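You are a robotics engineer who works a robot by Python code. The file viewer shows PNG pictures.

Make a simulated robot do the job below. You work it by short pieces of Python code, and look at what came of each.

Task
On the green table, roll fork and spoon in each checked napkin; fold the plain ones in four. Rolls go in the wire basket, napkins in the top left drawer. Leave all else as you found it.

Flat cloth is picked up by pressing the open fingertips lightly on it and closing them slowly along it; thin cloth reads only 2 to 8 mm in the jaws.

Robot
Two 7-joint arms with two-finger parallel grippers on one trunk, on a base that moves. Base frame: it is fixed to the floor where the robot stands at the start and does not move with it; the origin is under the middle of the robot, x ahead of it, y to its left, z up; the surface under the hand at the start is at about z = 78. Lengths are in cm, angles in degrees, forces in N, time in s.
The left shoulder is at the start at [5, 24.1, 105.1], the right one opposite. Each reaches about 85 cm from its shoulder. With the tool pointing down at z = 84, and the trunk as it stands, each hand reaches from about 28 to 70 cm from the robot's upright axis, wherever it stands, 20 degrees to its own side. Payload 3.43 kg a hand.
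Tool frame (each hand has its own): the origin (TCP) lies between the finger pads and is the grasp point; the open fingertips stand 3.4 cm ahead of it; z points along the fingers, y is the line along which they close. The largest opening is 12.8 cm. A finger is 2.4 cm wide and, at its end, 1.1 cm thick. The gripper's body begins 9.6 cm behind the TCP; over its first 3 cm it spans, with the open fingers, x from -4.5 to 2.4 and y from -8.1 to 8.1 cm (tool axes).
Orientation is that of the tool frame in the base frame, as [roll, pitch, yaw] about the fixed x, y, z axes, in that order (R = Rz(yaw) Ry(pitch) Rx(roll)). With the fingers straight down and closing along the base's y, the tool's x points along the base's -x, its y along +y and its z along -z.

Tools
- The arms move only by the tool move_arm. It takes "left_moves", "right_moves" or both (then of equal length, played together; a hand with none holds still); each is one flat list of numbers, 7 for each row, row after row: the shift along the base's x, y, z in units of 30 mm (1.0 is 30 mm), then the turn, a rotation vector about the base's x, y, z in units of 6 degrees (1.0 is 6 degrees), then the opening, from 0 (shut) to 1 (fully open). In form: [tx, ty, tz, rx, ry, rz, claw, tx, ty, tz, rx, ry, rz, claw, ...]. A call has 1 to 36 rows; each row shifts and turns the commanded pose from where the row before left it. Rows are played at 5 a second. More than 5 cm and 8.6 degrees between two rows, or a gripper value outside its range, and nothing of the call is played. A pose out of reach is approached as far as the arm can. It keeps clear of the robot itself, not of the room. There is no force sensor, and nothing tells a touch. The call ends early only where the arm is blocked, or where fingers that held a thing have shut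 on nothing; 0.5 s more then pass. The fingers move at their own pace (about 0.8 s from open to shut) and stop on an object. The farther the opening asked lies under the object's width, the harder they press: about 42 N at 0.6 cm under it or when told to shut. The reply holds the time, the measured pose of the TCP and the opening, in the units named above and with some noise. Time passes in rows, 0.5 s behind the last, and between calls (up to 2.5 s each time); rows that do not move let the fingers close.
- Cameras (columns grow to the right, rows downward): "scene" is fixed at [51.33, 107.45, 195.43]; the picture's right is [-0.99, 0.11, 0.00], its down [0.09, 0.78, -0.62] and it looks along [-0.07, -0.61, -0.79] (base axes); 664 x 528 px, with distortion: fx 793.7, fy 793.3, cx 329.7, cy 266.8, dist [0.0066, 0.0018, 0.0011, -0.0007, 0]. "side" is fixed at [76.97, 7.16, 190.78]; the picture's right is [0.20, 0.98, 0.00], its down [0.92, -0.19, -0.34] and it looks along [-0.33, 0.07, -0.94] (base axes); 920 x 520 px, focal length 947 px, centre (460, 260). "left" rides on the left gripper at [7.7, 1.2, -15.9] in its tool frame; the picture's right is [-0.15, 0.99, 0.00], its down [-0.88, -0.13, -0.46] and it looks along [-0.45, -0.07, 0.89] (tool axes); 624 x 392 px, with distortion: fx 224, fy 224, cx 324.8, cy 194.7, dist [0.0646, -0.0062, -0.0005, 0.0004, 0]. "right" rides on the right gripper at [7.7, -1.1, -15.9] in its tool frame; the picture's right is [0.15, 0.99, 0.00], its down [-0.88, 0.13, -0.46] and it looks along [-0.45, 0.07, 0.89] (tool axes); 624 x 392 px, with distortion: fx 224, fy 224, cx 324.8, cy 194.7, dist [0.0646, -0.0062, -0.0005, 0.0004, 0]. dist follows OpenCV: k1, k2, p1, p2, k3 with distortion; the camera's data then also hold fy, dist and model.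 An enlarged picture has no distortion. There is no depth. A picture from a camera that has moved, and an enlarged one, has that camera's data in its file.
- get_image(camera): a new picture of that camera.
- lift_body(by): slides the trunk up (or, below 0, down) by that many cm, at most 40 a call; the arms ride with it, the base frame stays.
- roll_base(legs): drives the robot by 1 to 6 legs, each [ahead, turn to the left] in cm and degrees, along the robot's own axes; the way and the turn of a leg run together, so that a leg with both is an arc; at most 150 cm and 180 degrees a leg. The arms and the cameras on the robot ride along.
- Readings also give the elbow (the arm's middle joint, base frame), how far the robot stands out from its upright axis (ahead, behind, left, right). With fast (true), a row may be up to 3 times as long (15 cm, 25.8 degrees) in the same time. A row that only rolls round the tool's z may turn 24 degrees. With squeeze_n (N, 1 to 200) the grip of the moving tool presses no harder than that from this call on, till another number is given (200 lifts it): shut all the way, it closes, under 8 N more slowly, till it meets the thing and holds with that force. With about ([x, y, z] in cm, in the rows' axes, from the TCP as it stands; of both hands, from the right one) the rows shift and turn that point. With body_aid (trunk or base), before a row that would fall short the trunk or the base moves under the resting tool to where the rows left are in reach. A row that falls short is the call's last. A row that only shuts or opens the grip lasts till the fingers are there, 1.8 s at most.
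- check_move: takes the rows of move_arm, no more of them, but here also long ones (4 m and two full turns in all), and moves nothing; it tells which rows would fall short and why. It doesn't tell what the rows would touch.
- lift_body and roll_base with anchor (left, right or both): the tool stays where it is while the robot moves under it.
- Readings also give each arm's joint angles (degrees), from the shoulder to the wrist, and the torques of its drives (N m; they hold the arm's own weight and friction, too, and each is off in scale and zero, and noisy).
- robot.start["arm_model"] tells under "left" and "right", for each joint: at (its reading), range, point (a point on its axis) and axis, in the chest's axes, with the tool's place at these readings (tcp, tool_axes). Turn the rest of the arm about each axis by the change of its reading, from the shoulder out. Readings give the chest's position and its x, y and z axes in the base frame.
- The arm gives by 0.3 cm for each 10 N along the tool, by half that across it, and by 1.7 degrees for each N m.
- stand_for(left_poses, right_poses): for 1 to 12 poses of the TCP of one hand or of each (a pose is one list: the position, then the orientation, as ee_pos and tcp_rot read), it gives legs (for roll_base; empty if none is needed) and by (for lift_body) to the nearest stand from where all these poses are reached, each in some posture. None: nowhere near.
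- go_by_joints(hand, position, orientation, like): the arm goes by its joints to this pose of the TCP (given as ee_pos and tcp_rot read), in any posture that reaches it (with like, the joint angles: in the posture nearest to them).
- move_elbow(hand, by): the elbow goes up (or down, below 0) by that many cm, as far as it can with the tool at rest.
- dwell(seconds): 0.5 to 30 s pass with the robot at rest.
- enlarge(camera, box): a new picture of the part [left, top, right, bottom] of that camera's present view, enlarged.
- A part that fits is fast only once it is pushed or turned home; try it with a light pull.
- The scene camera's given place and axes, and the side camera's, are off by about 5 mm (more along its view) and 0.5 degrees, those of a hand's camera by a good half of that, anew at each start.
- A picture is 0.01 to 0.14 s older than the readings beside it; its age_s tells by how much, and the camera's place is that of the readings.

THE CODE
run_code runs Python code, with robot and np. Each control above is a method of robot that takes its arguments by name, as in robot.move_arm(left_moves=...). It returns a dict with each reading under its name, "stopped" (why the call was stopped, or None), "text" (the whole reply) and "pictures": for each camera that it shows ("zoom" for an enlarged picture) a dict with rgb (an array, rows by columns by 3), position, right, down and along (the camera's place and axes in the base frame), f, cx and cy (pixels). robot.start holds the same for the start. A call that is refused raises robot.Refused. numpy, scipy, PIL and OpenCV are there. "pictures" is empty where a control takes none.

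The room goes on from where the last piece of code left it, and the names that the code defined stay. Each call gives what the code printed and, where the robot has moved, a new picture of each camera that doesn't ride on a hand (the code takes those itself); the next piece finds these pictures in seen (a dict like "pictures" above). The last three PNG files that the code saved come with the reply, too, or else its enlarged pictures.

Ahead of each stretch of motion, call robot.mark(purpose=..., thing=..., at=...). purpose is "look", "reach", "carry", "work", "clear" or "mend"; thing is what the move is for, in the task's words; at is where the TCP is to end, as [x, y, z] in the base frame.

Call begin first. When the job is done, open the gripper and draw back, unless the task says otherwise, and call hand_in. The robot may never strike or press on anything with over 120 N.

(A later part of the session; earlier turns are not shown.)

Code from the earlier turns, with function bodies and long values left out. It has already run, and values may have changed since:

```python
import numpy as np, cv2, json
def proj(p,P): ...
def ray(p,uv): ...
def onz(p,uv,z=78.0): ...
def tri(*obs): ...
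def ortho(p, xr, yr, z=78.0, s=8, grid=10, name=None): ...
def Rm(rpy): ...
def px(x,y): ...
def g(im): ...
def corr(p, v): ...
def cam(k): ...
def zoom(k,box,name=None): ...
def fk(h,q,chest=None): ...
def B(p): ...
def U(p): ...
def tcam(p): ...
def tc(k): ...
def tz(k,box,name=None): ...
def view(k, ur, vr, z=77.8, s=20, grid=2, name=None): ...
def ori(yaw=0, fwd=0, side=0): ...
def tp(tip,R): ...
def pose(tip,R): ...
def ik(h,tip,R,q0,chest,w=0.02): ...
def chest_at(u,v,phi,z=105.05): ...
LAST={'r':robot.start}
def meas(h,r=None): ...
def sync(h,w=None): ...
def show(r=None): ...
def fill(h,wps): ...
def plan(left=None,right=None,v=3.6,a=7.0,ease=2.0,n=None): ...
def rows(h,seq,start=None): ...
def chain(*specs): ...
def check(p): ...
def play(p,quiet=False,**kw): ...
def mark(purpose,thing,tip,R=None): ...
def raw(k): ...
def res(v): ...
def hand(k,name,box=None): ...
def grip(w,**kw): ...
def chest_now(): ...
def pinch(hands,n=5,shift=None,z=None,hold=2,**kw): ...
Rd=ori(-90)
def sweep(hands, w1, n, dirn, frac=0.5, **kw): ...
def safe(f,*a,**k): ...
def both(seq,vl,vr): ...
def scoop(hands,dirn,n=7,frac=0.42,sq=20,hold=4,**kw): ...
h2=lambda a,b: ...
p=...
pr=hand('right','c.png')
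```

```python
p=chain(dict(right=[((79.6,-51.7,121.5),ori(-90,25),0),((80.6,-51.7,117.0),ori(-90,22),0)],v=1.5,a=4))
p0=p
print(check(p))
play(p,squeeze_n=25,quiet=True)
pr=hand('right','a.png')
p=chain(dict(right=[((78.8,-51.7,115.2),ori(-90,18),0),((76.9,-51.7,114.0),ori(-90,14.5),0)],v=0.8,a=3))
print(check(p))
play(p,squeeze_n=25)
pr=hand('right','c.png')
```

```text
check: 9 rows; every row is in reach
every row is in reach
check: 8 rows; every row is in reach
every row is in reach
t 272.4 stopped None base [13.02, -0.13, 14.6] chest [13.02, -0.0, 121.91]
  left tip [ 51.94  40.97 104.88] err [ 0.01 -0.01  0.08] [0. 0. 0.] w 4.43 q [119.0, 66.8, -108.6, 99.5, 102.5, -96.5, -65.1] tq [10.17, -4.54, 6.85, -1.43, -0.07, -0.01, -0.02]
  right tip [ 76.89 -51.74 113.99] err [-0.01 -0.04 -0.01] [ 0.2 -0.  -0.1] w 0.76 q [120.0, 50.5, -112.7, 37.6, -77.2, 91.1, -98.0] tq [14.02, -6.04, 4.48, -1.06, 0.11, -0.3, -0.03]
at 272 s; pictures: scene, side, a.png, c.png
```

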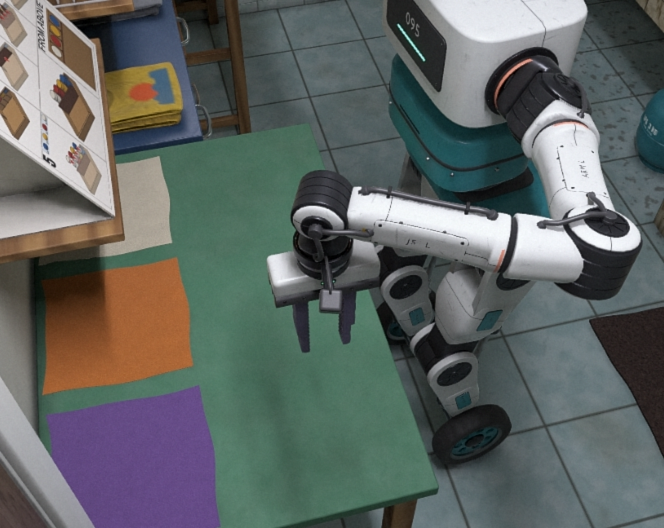

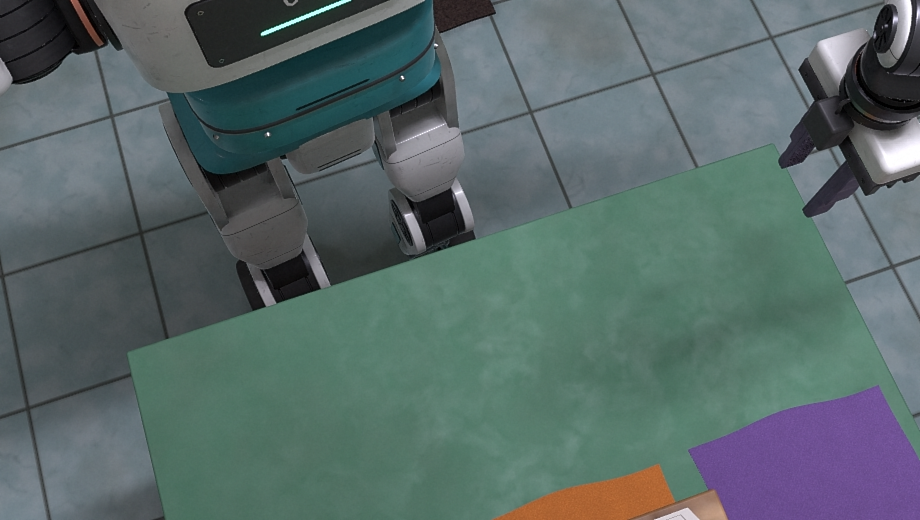

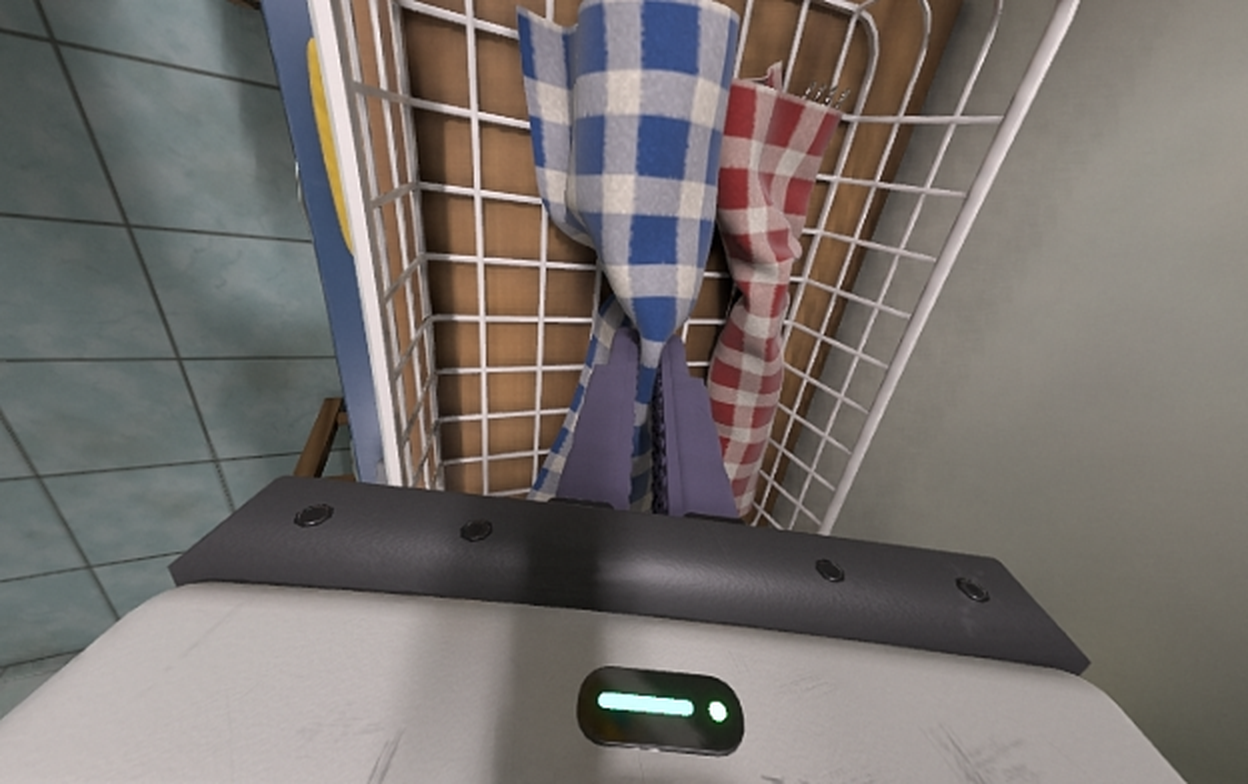

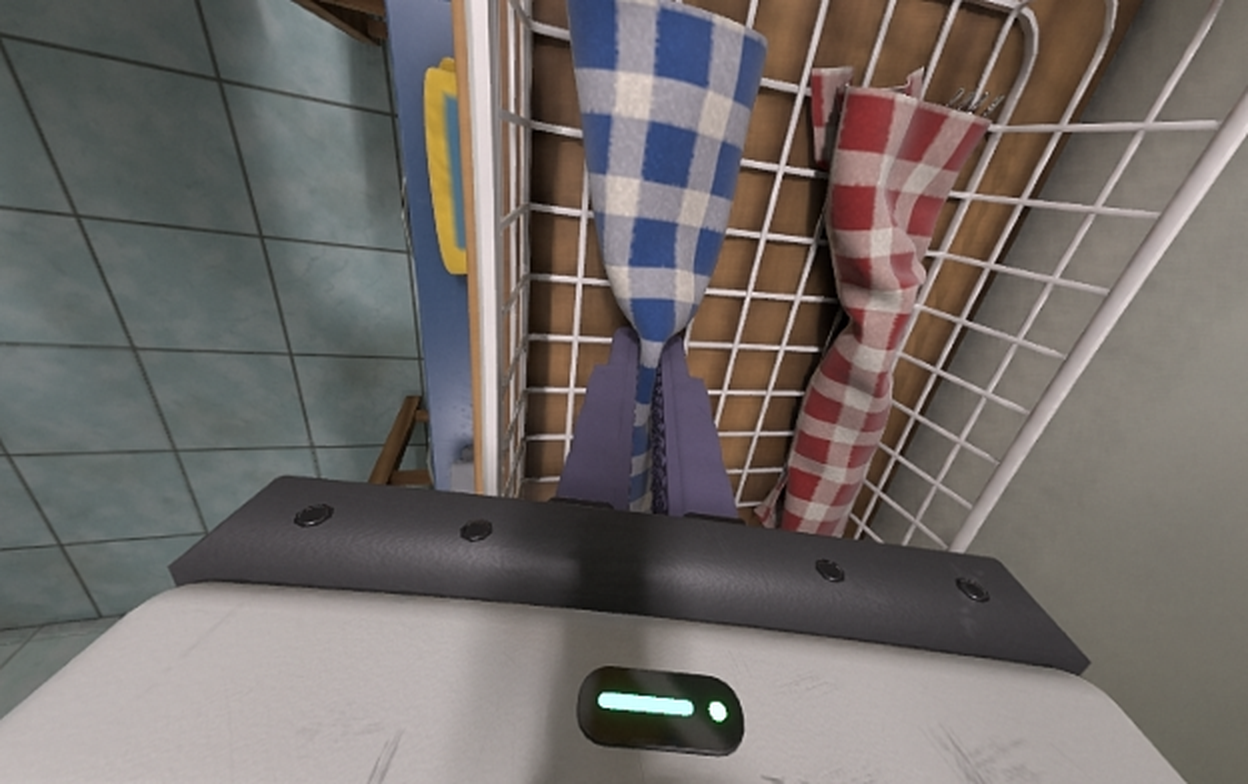

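```python
p=chain(dict(right=[((76.8,-51.7,113.45),ori(-90,14.5),0)],n=2))
play(p,squeeze_n=25,quiet=True)
mark('clear','blue roll',(73,-50,125),ori(-90,25))
p=chain(dict(right=[(None,None,1.6)],n=1),dict(right=[(None,None,3.6)],n=4),dict(right=[(None,None,3.6)],n=1),
        dict(right=[((76.7,-51.7,117.5),ori(-90,17),3.6),((76.0,-51.3,122.5),ori(-90,23),3.6),((73.5,-50.0,125),ori(-90,24),3.6)],v=1.8,a=4))
print(check(p))
play(p)
pr=hand('right','c.png')
a=ortho(pr,(66,98),(-74,-32),114,22,2,'a.png')
```

```text
check: 16 rows; every row is in reach
every row is in reach
t 277.4 stopped None base [13.02, -0.13, 14.6] chest [13.0, -0.0, 121.96]
  left tip [ 51.92  40.98 104.89] err [-0.01 -0.01  0.09] [0. 0. 0.] w 4.43 q [119.0, 66.8, -108.6, 99.5, 102.5, -96.5, -65.1] tq [9.97, -4.37, 7.0, -1.05, -0.08, 0.0, -0.04]
  right tip [ 73.51 -49.99 125.08] err [0.01 0.01 0.08] [-0.  -0.1 -0.3] w 3.67 q [138.0, 57.4, -113.6, 54.9, -80.8, 94.7, -88.5] tq [10.61, -8.77, 5.34, -0.65, 0.08, -0.35, -0.04]
at 277 s; pictures: scene, side, c.png, a.png
```

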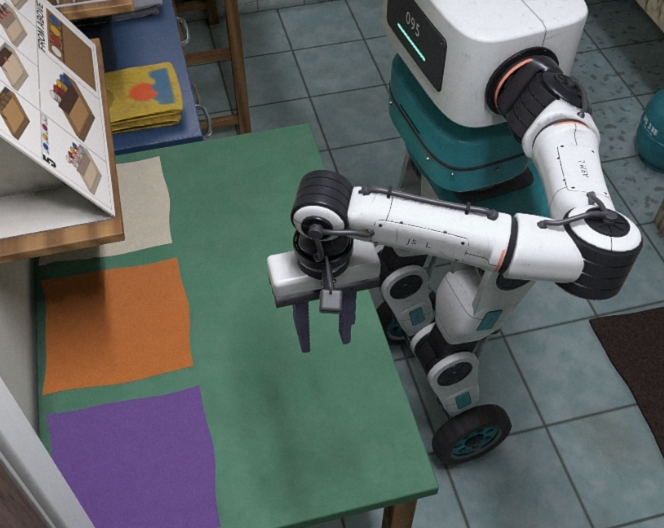

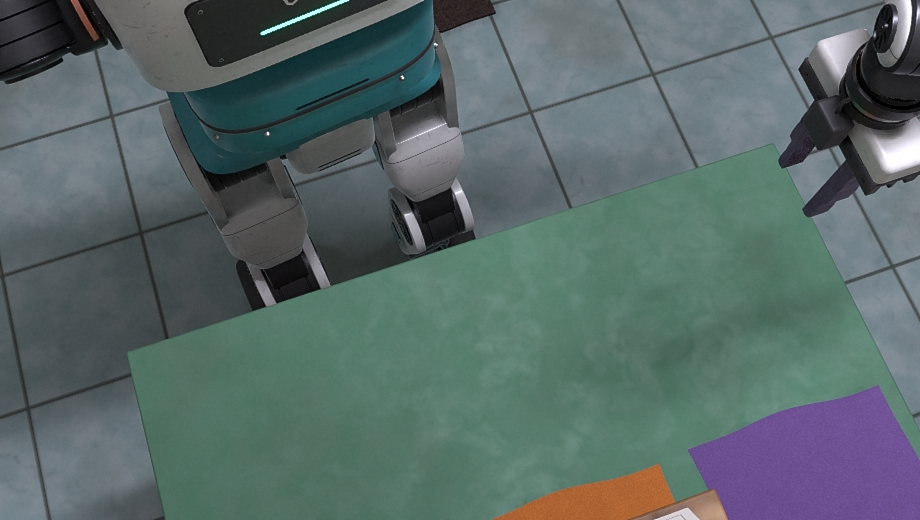

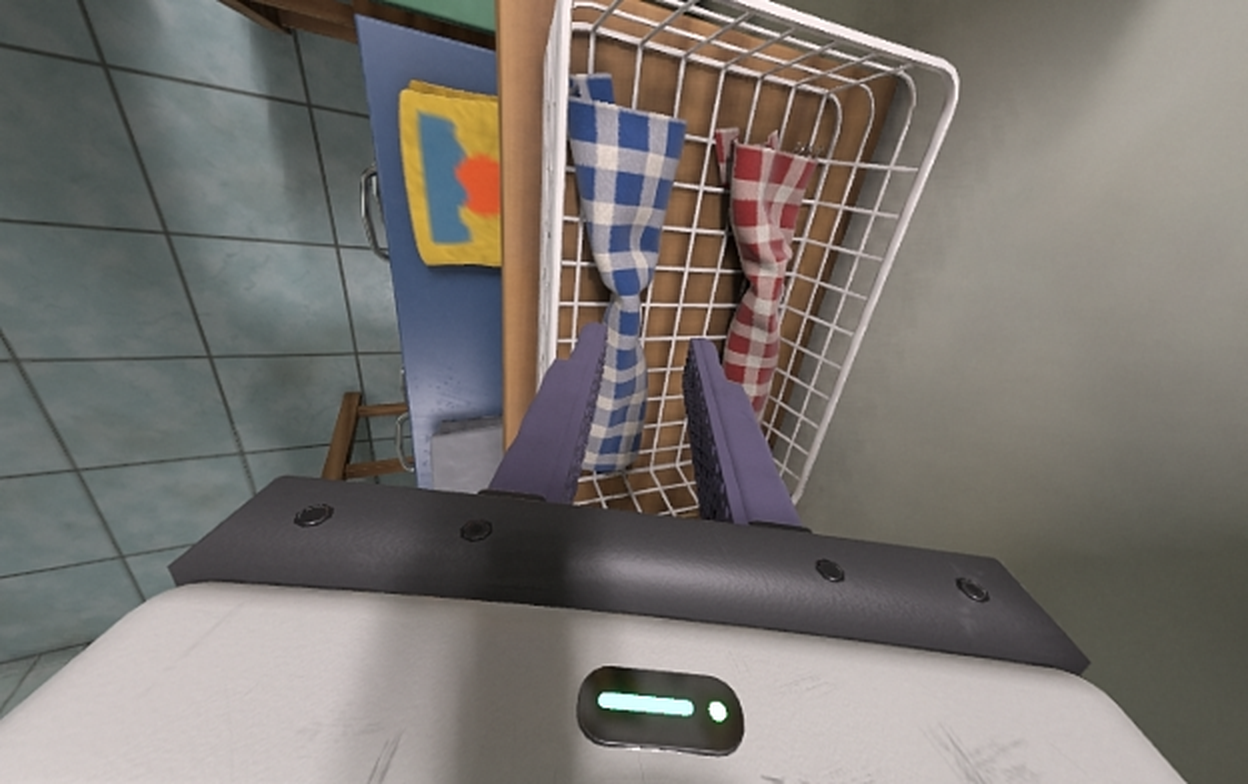

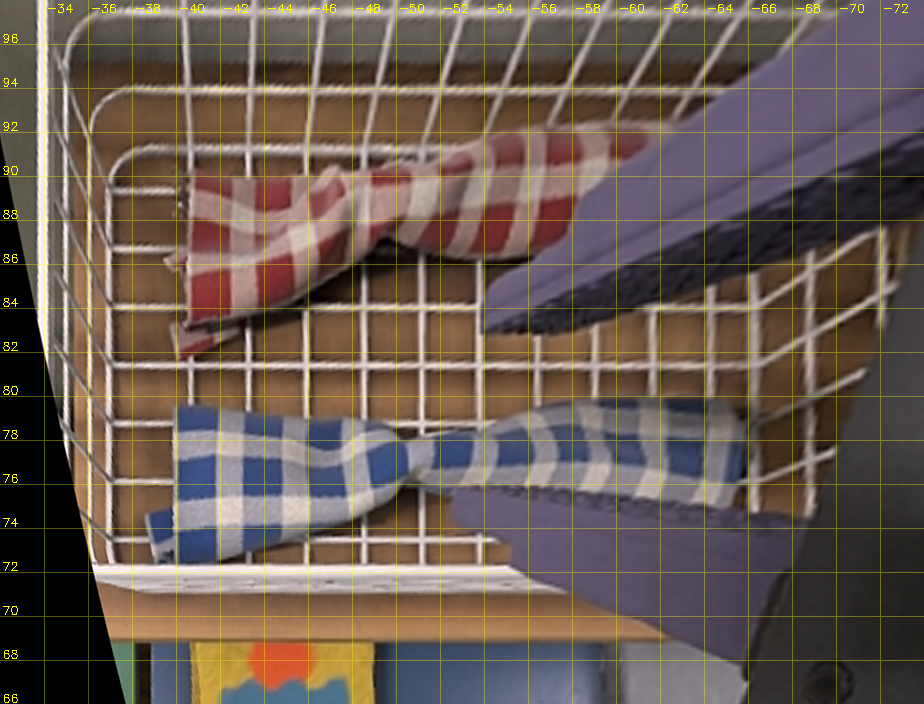

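```python
hand('right','a.png',box=(265,20,425,130))
hand('right','b.png',box=(270,120,410,250))
hand('right','c.png',box=(150,60,230,150))
```

```text
at 277 s; pictures: a.png, b.png, c.png
```

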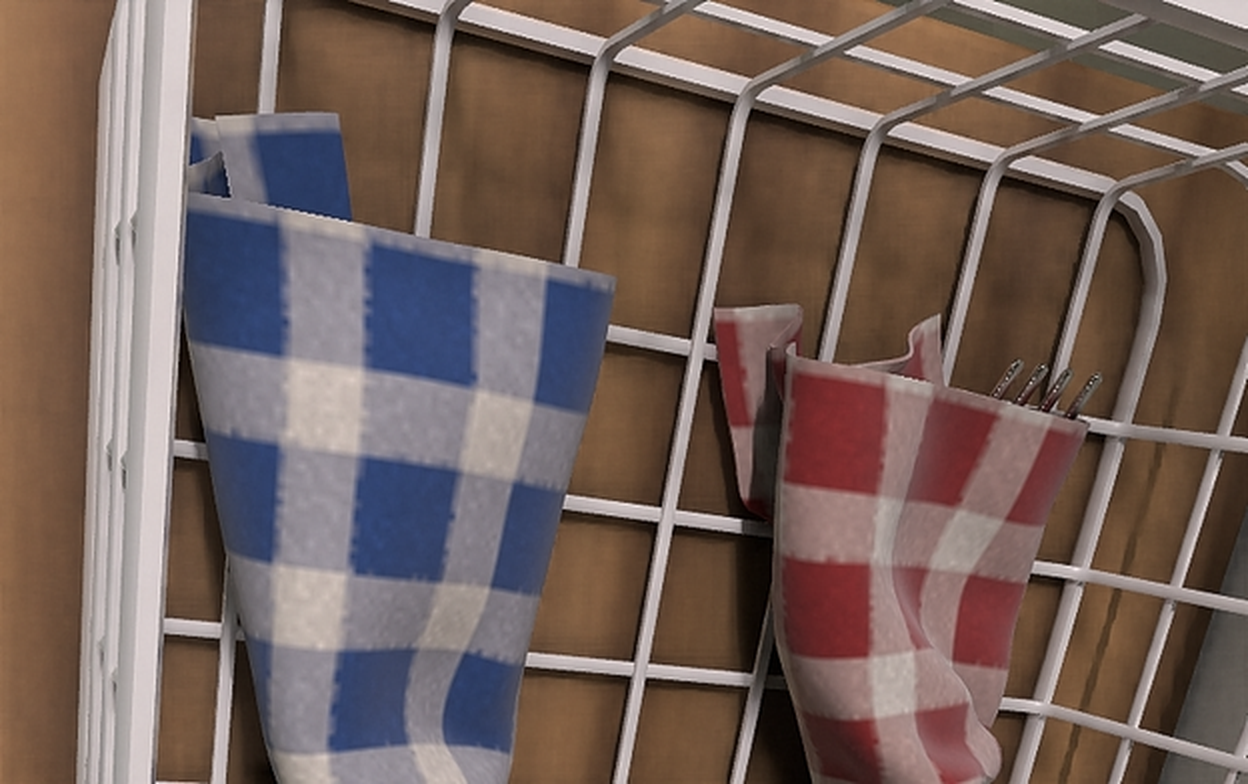

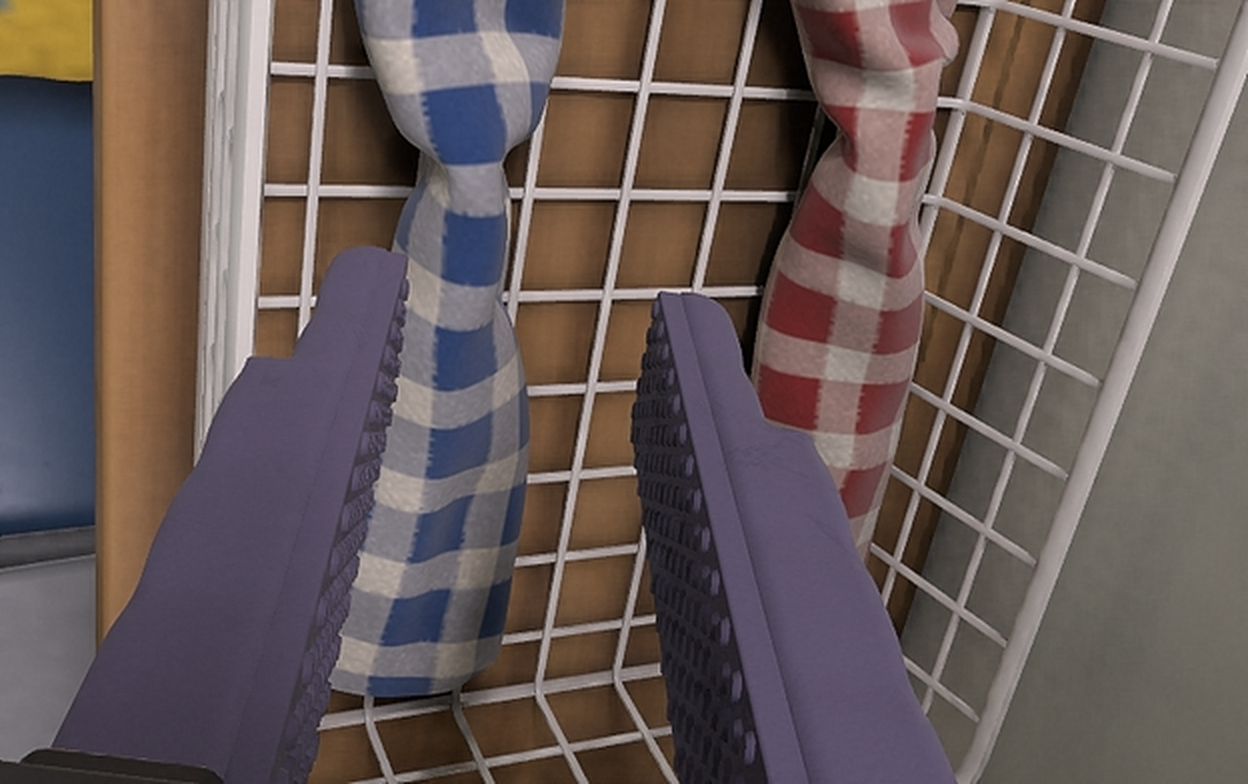

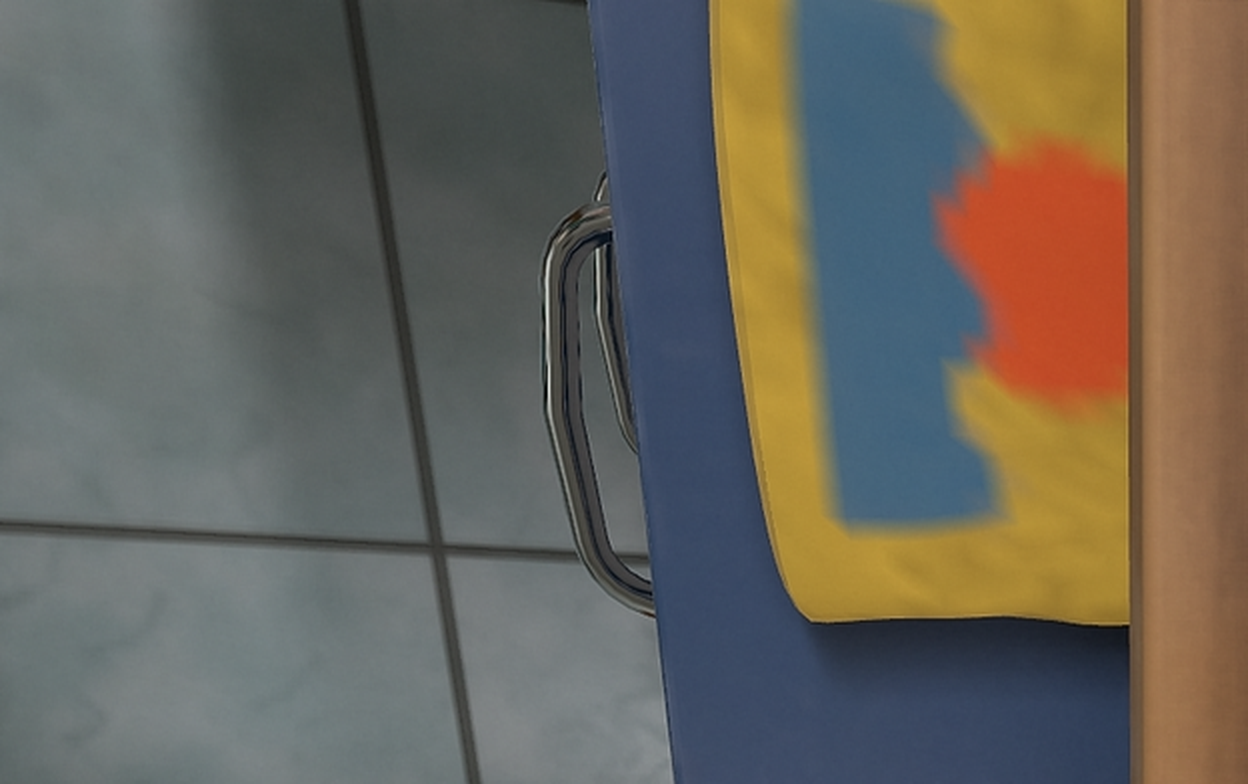

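```python
hd1=hand('right','c.png',box=(150,60,230,150))
mark('reach','top left drawer',(58.6,-52,66.2),ori(-90,50))
p=chain(dict(right=[((63,-50,124.5),ori(-90,24),3.6),((53,-51,117),ori(-90,28),4),((50,-52,108),ori(-90,34),4.5)],v=3.2,a=5))
print(check(p))
play(p,quiet=True)
LAST['r']=robot.lift_body(by=-17); sync('left',4.4); sync('right',4.5); show()
hd2=hand('right','a.png')
```

```text
check: 13 rows; every row is in reach
every row is in reach
t 282.8 stopped None base [13.02, -0.13, 14.6] chest [13.0, -0.0, 104.99]
  left tip [51.93 40.98 87.94] err [0. 0. 0.] [0. 0. 0.] w 4.43 q [118.7, 66.9, -108.1, 99.5, 102.4, -96.6, -65.1] tq [9.53, -3.85, 6.23, -0.88, -0.1, 0.03, 0.01]
  right tip [ 50.04 -51.99  91.12] err [0. 0. 0.] [0. 0. 0.] w 4.36 q [127.6, 125.1, -89.9, 125.5, -93.7, 93.6, -84.2] tq [-0.83, -6.67, 5.27, 0.84, -0.14, -0.69, -0.02]
at 283 s; pictures: scene, side, c.png, a.png
```

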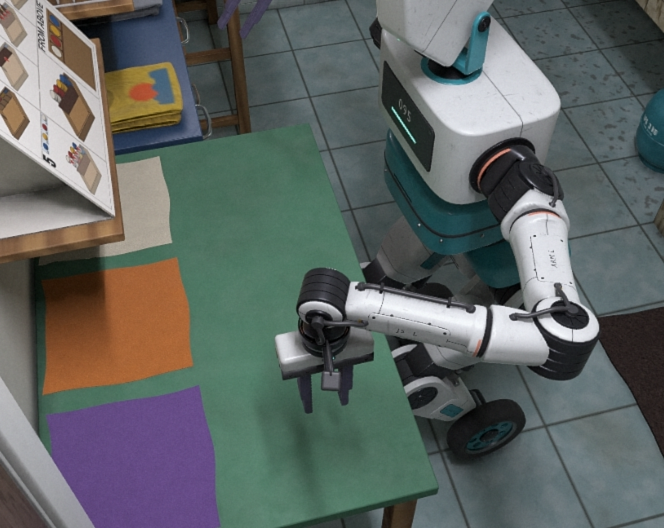

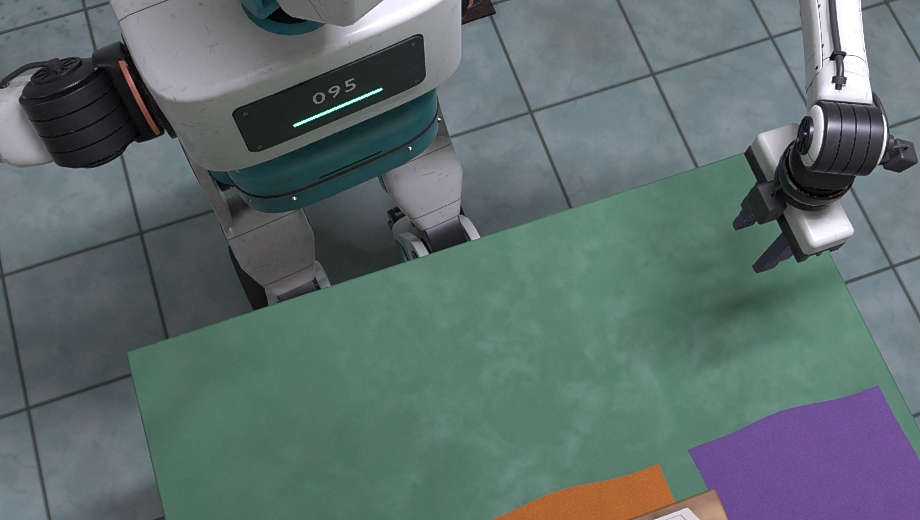

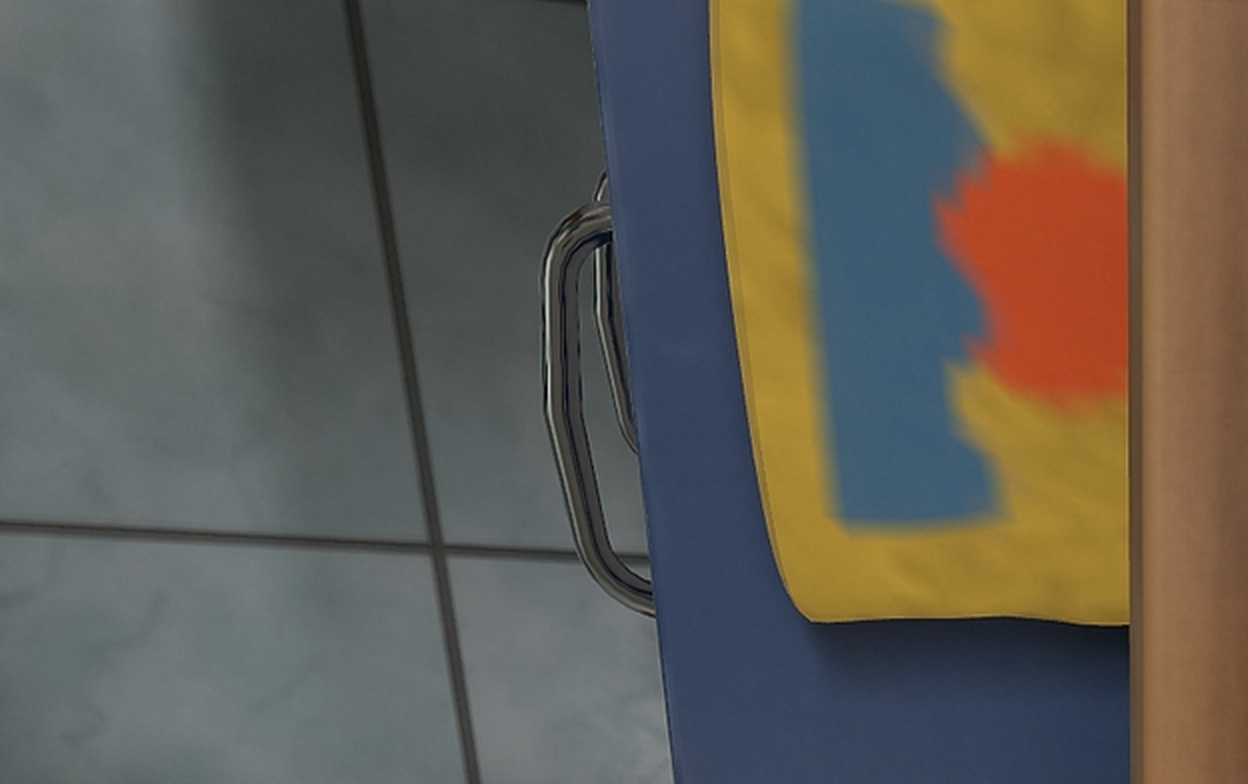

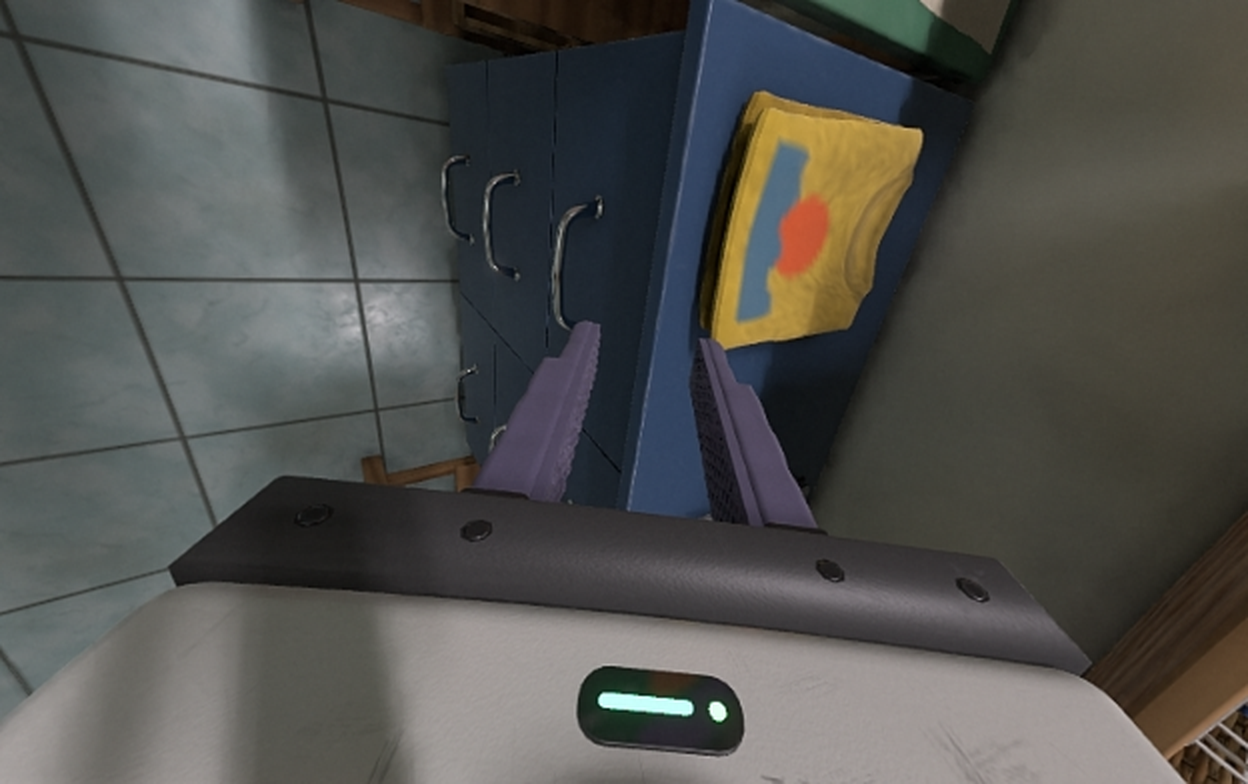

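```python
hd3=hand('right','b.png',box=(255,85,325,175))
sc=tz('scene',(170,80,240,160),'c.png')
print(hd3['rgb'].shape, hd1['rgb'].shape, sc['rgb'].shape)
```

```text
(388, 624, 3) (388, 624, 3) (524, 664, 3)
at 283 s; pictures: b.png, c.png
```

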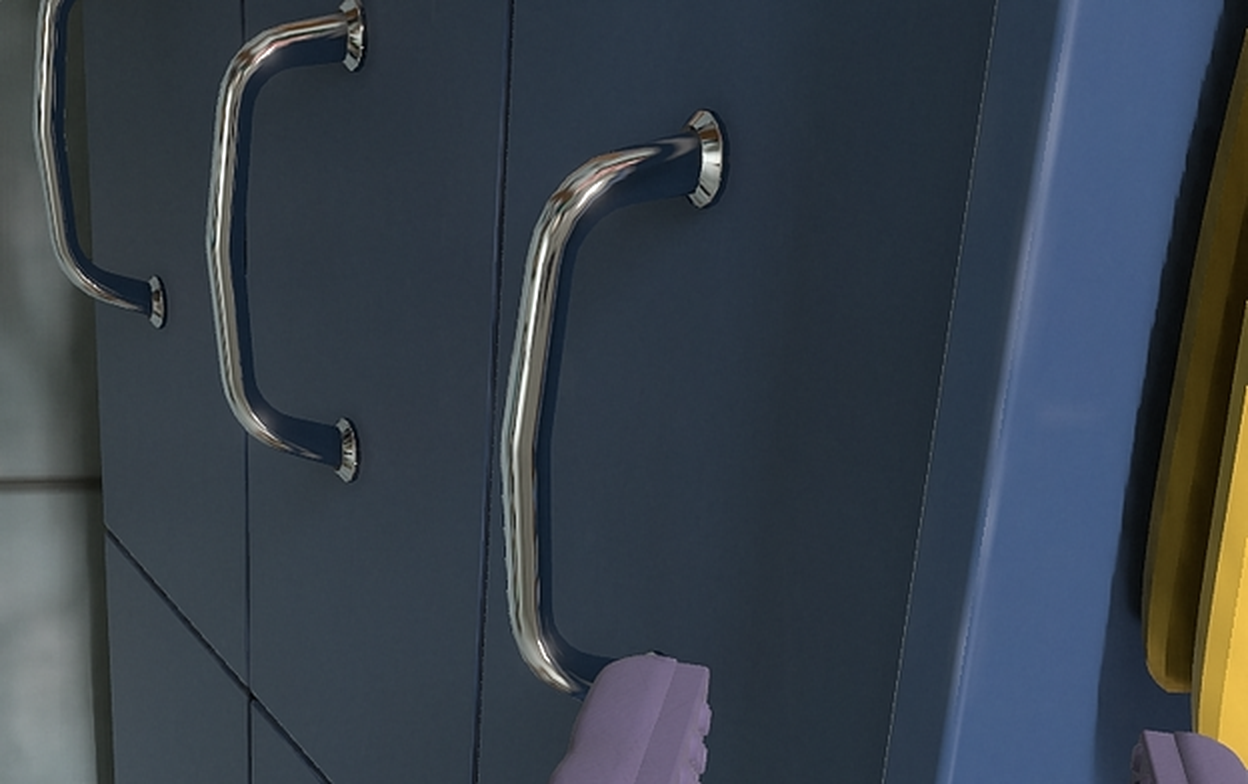

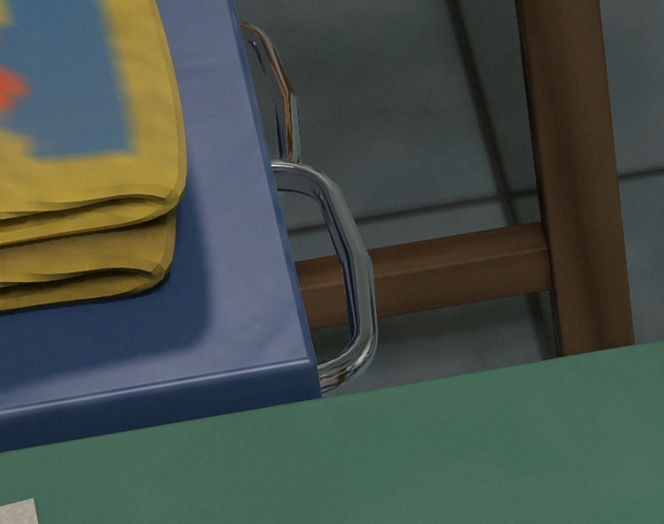

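```python
from PIL import Image
print(Image.open('b.png').size)
def hz(a,b): return (a/2,b*388/784)
for nm,a,b in [('mid',(564,405),(527,445)),('Lc',(562,265),(552,235)),('Rc',(597,555),(532,632))]:
    print(nm, tri((hd1,hz(*a)),(hd3,hz(*b))))
print('scene', tri((sc,(364,268)),(hd3,hz(527,445))))
def onu(p,uv,u):
    a=np.array(onz(p,uv,60.)); b=np.array(onz(p,uv,70.))
    if len(a)==2: a=np.r_[a,60.]; b=np.r_[b,70.]
    t=(u-a[0])/(b[0]-a[0]); return a+t*(b-a)
for u in (60.4,60.8,61.2):
    print(u,'foot',onu(hd3,hz(712,158),u).round(2),'top gap',onu(hd3,hz(950,300),u).round(2),'low gap',onu(hd3,hz(497,300),u).round(2),'col gap',onu(hd3,hz(250,692),u).round(2), 'left', onu(hd2,h2(620,42),u).round(2))
print(onz(hd1,hz(620,300),77.8))
```

```text
(1248, 784)
mid (array([ 58.08, -55.32,  64.15]), [0.17, 0.17])
Lc (array([ 58.52, -50.95,  63.86]), [0.04, 0.04])
Rc (array([ 58.51, -59.95,  64.09]), [0.08, 0.08])
scene (array([ 57.69, -55.27,  64.12]), [0.4, 0.4])
60.4 foot [ 60.4  -48.61  67.42] top gap [ 60.4  -49.56  76.59] low gap [ 60.4  -53.73  56.76] col gap [ 60.4  -72.37  35.82] left [ 60.4  -36.87  68.4 ]
60.8 foot [ 60.8  -48.69  66.71] top gap [ 60.8  -49.66  76.04] low gap [ 60.8  -53.91  55.85] col gap [ 60.8  -72.89  34.52] left [ 60.8  -36.74  67.7 ]
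61.2 foot [ 61.2  -48.78  65.99] top gap [ 61.2  -49.76  75.49] low gap [ 61.2  -54.09  54.94] col gap [ 61.2  -73.41  33.22] left [ 61.2 -36.6  67. ]
[ 60.9067655 -50.1047905  77.8      ]
at 283 s; pictures: none, as the robot has not moved
```

```python
import copy
Rh=ori(-90,40)
pa=dict(right=[((51,-54,78),ori(-90,38),4.2),((54.5,-55.3,68.2),Rh,4.0)],v=3.2,a=5)
p=chain(pa,dict(right=[((59.0,-55.3,62.9),Rh,4.0)],v=2.5),dict(right=[((34.0,-55.3,62.9),Rh,4.0)],v=3))
print(check(p))
ch=chest_now()
q=np.array(LAST['r']['right_joint angles'])
for t in [(54.5,-55.3,68.2),(59,-55.3,62.9),(50,-55.3,62.9),(42,-55.3,62.9),(34,-55.3,62.9)]:
    r=ik('right',np.array(t,float),Rh,q,ch); print(t,r)
print([ (j['range']) for j in robot.start['arm_model']['right']['joints']] if 'joints' in robot.start['arm_model']['right'] else robot.start['arm_model']['right'])
```

```text
check: 26 rows; every row is in reach
every row is in reach
(54.5, -55.3, 68.2) (array([ 137.00956104,  141.50345248, -131.45710814,  110.82405684,
       -115.73126474,   56.80453938, -104.84363123]), np.float64(0.0008284134355309624))
(59, -55.3, 62.9) (array([ 113.07615525,  109.38859813, -146.        ,   99.44399742,
       -114.77424245,   18.54872999,  -76.9994804 ]), np.float64(0.004119805198284522))
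(50, -55.3, 62.9) (array([ 129.07463627,  146.        , -134.76834077,  108.60280699,
       -112.27595243,   45.39336332, -112.20210548]), np.float64(0.0011455522370550923))
(42, -55.3, 62.9) (array([ 105.16914788,  146.        , -132.97547913,  112.62230449,
        -95.15189872,   27.64431984, -121.74642277]), np.float64(0.0021727264741865414))
(34, -55.3, 62.9) (array([  85.54815233,  146.        , -136.03115525,  112.61353684,
        -44.30632262,   14.17281271, -169.75336321]), np.float64(0.009805260347683597))
{'at': [116.09, 8.08, -90.33, 77.58, -65.28, 98.44, -108.66], 'range': [[-66.0, 170.0], [-23.0, 147.0], [-147.0, 147.0], [2.0, 144.0], [-164.0, 164.0], [-115.0, 115.0], [-172.0, 172.0]], 'point': [[5.0, -17.67, 0.0], [5.0, -24.11, 0.0], [13.27, -25.42, 4.05], [32.82, -26.49, 13.61], [37.55, -18.2, 15.87], [44.01, 0.91, 18.91], [44.01, 0.92, 13.41]], 'axis': [[0.0, -1.0, 0.0], [0.4398, 0.0, -0.8981], [0.8892, -0.1406, 0.4355], [-0.4391, 0.0057, 0.8984], [0.317, 0.9367, 0.149], [-0.9473, 0.3205, 0.0005], [0.0002, 0.0023, -1.0]], 'slides': [False, False, False, False, False, False, False], 'tcp': [44.02, 0.96, -4.69], 'tool_axes': [[-1.0, 0.0006, -0.0002], [0.0006, 1.0, 0.0023], [0.0002, 0.0023, -1.0]]}
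at 283 s; pictures: scene, side
```

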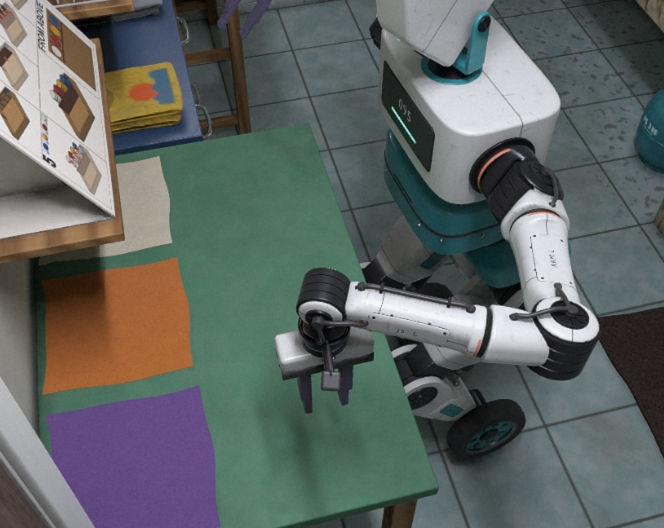

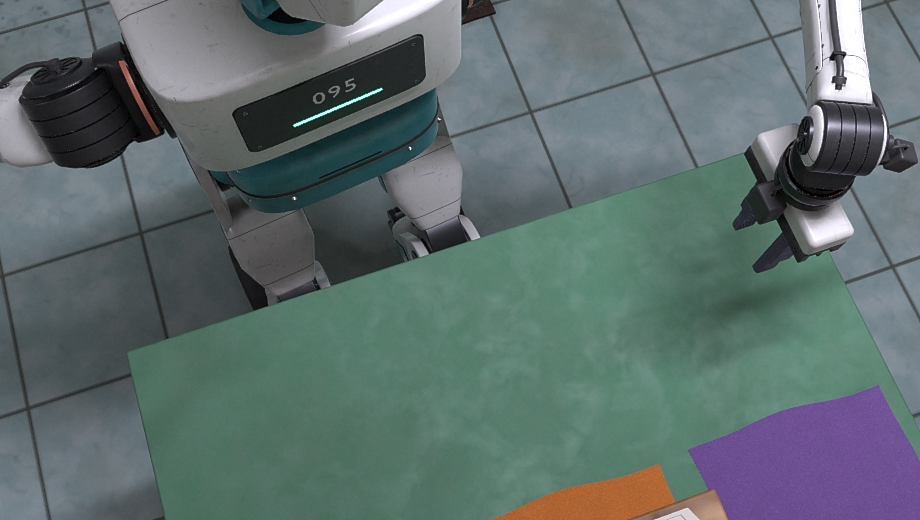

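```python
p=chain(pa)
play(p)
print(LAST['r']['right_elbow'])
hd4=hand('right','a.png')
for nm,P in [('mid',(58.0,-55.3,64.1)),('Lc',(58.5,-50.9,64)),('Rc',(58.5,-59.9,64.1))]:
    print(nm, 2*np.array(proj(hd4,np.array(P))))
```

```text
t 285.2 stopped None base [13.02, -0.13, 14.6] chest [13.0, -0.0, 104.96]
  left tip [51.91 40.99 87.89] err [-0.02  0.   -0.05] [0. 0. 0.] w 4.43 q [118.7, 66.9, -108.1, 99.5, 102.4, -96.6, -65.1] tq [9.72, -4.22, 6.84, -1.21, -0.07, -0.02, -0.01]
  right tip [ 54.48 -55.31  68.09] err [-0.02 -0.01 -0.11] [-0.2  0.4 -0.3] w 4.07 q [121.9, 131.5, -131.8, 111.0, -111.7, 43.1, -96.0] tq [-0.19, -6.24, 6.46, 3.08, -0.02, -0.66, -0.05]
[14.9, -49.5, 93.6]
mid [646.94844142 318.6726976 ]
Lc [665.06254033 237.35096441]
Rc [642.45818411 388.45615758]
at 285 s; pictures: scene, side, a.png
```

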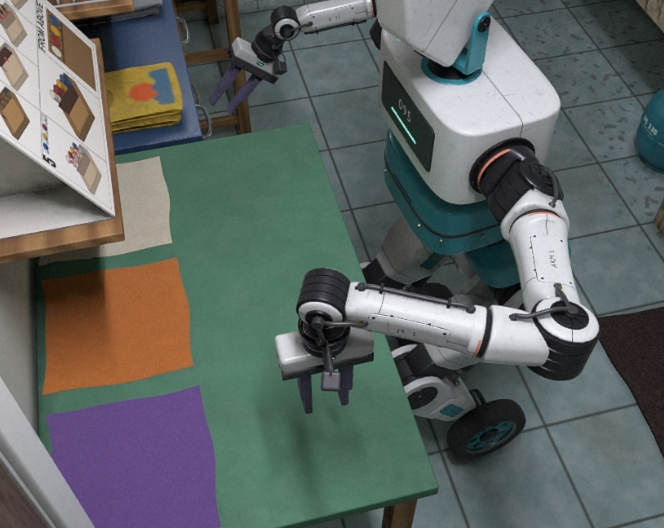

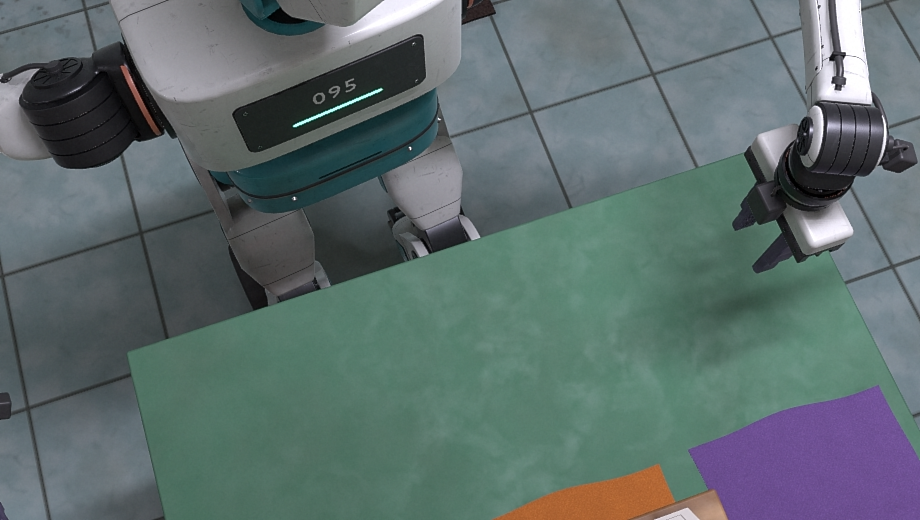

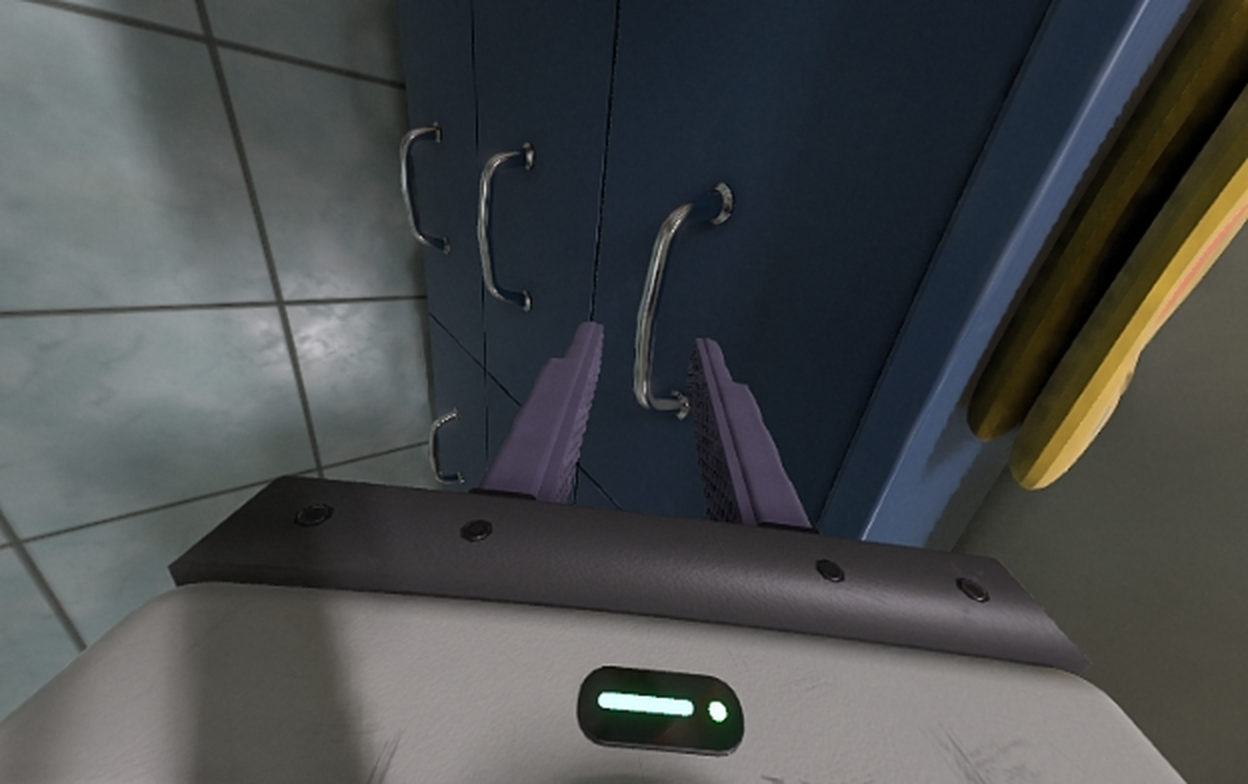

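```python
p=chain(dict(right=[((59.1,-55.3,62.85),Rh,3.2)],v=1.8))
play(p,quiet=True)
grip({'right':0},squeeze_n=40)
mark('work','top left drawer',(37,-55.3,62.85),Rh)
p=chain(dict(right=[((58.1,-55.3,62.85),Rh,0)],n=3),dict(right=[((54,-55.3,62.85),Rh,0)],v=1.0))
play(p,squeeze_n=40)
hd5=hand('right','a.png')
```

```text
t 287.6 stopped None base [13.02, -0.13, 14.6] chest [13.0, -0.01, 104.99]
  left tip [51.91 40.98 87.91] err [-0.02 -0.01 -0.03] [0. 0. 0.] w 4.43 q [118.6, 66.9, -108.1, 99.6, 102.4, -96.6, -65.1] tq [9.97, -4.3, 7.03, -1.24, -0.1, -0.02, 0.02]
  right tip [ 59.02 -55.26  62.72] err [-0.08  0.04 -0.13] [ 0.2  0.1 -0.6] w 1.15 q [145.1, 135.7, -146.4, 99.4, -119.5, 47.3, -102.0] tq [2.38, -9.92, 6.55, 4.44, -0.13, -0.86, -0.34]
t 289.9 stopped None base [13.02, -0.13, 14.6] chest [13.12, -0.03, 104.95]
  left tip [52.   40.94 87.9 ] err [ 0.07 -0.04 -0.04] [-0.   0.1 -0. ] w 4.43 q [118.7, 66.9, -108.1, 99.5, 102.4, -96.7, -65.1] tq [9.51, -3.86, 6.7, -1.02, -0.11, 0.04, -0.02]
  right tip [ 54.88 -55.29  62.76] err [ 0.88  0.01 -0.09] [ 0.3 -0.9 -0.8] w 1.15 q [128.2, 133.3, -142.4, 104.6, -114.2, 36.0, -99.3] tq [-5.99, -4.7, 5.92, 1.95, -0.79, 1.58, -0.29]
at 290 s; pictures: scene, side, a.png
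```

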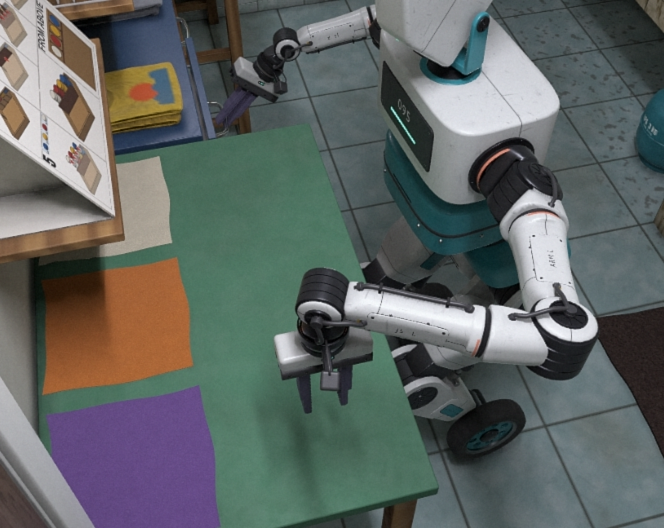

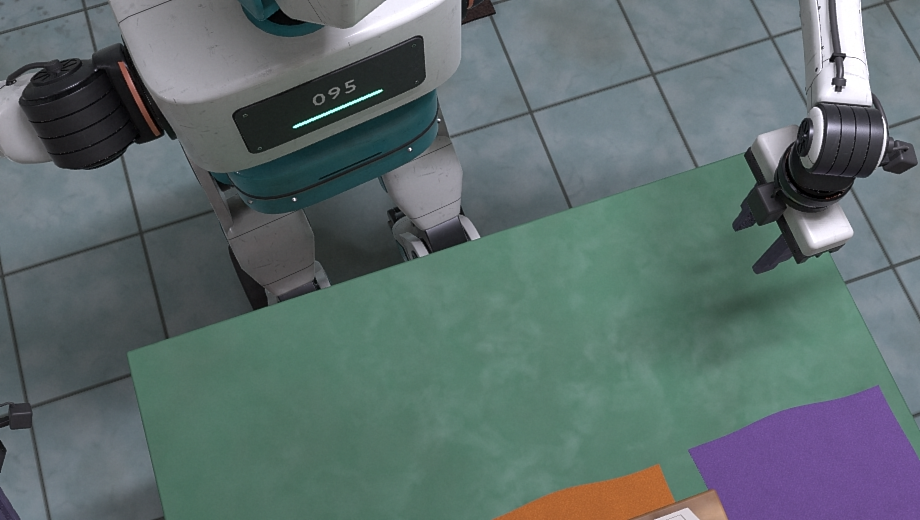

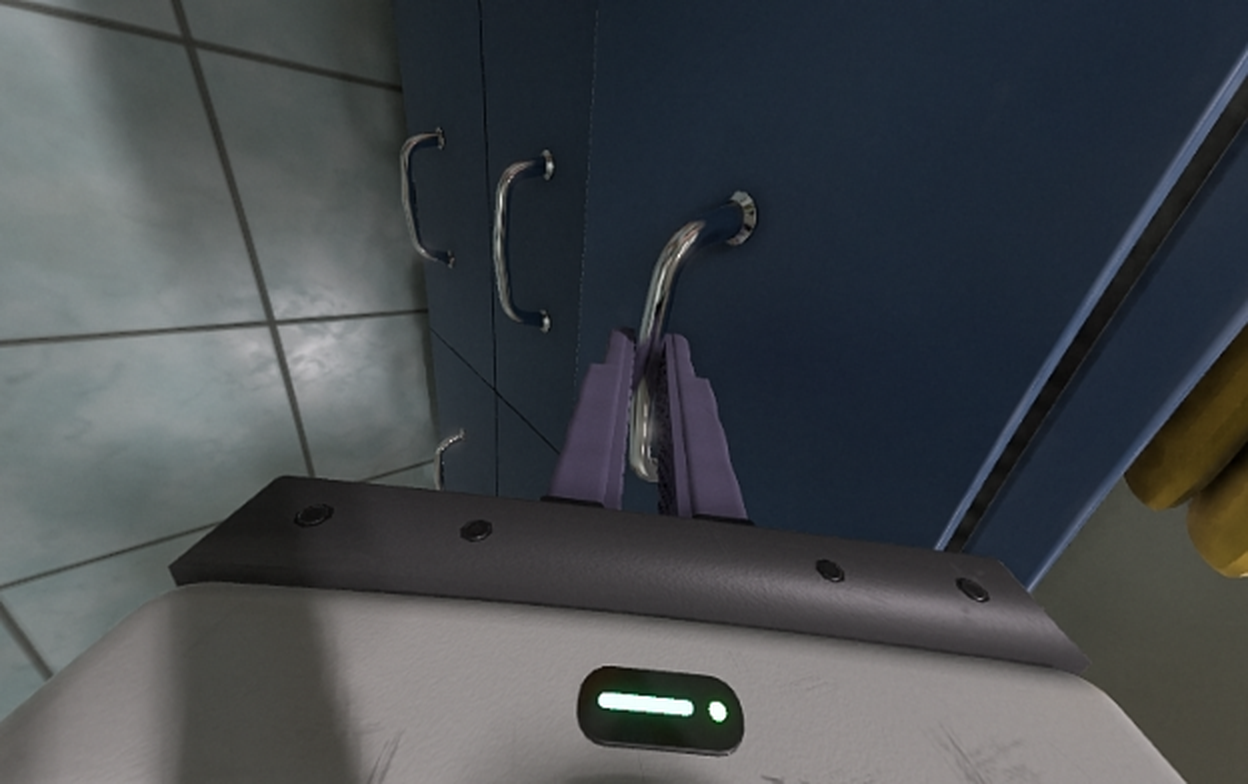

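```python
p=chain(dict(right=[((37.3,-55.3,62.85),Rh,0)],v=1.6))
print(check(p))
play(p,squeeze_n=40)
print(LAST['r']['right_elbow'])
hd5=hand('right','a.png')
sc=tz('scene',(160,20,380,180),'c.png')
```

```text
check: 13 rows; every row is in reach
every row is in reach
t 293.0 stopped None base [13.02, -0.13, 14.6] chest [13.1, -0.06, 104.88]
  left tip [51.96 40.93 87.89] err [ 0.04 -0.05 -0.05] [ 0.1  0.1 -0. ] w 4.43 q [118.7, 66.9, -108.1, 99.5, 102.4, -96.8, -65.1] tq [10.45, -5.06, 6.84, -1.17, -0.03, -0.05, 0.03]
  right tip [ 38.36 -55.28  62.79] err [ 1.06  0.02 -0.06] [ 0.6 -1.2 -0.5] w 1.15 q [92.4, 144.1, -135.0, 112.8, -69.4, 15.4, -143.3] tq [-12.63, 4.04, 1.87, -0.09, -0.66, 1.6, -0.51]
[5.5, -46.9, 102.5]
at 293 s; pictures: scene, side, a.png, c.png
```

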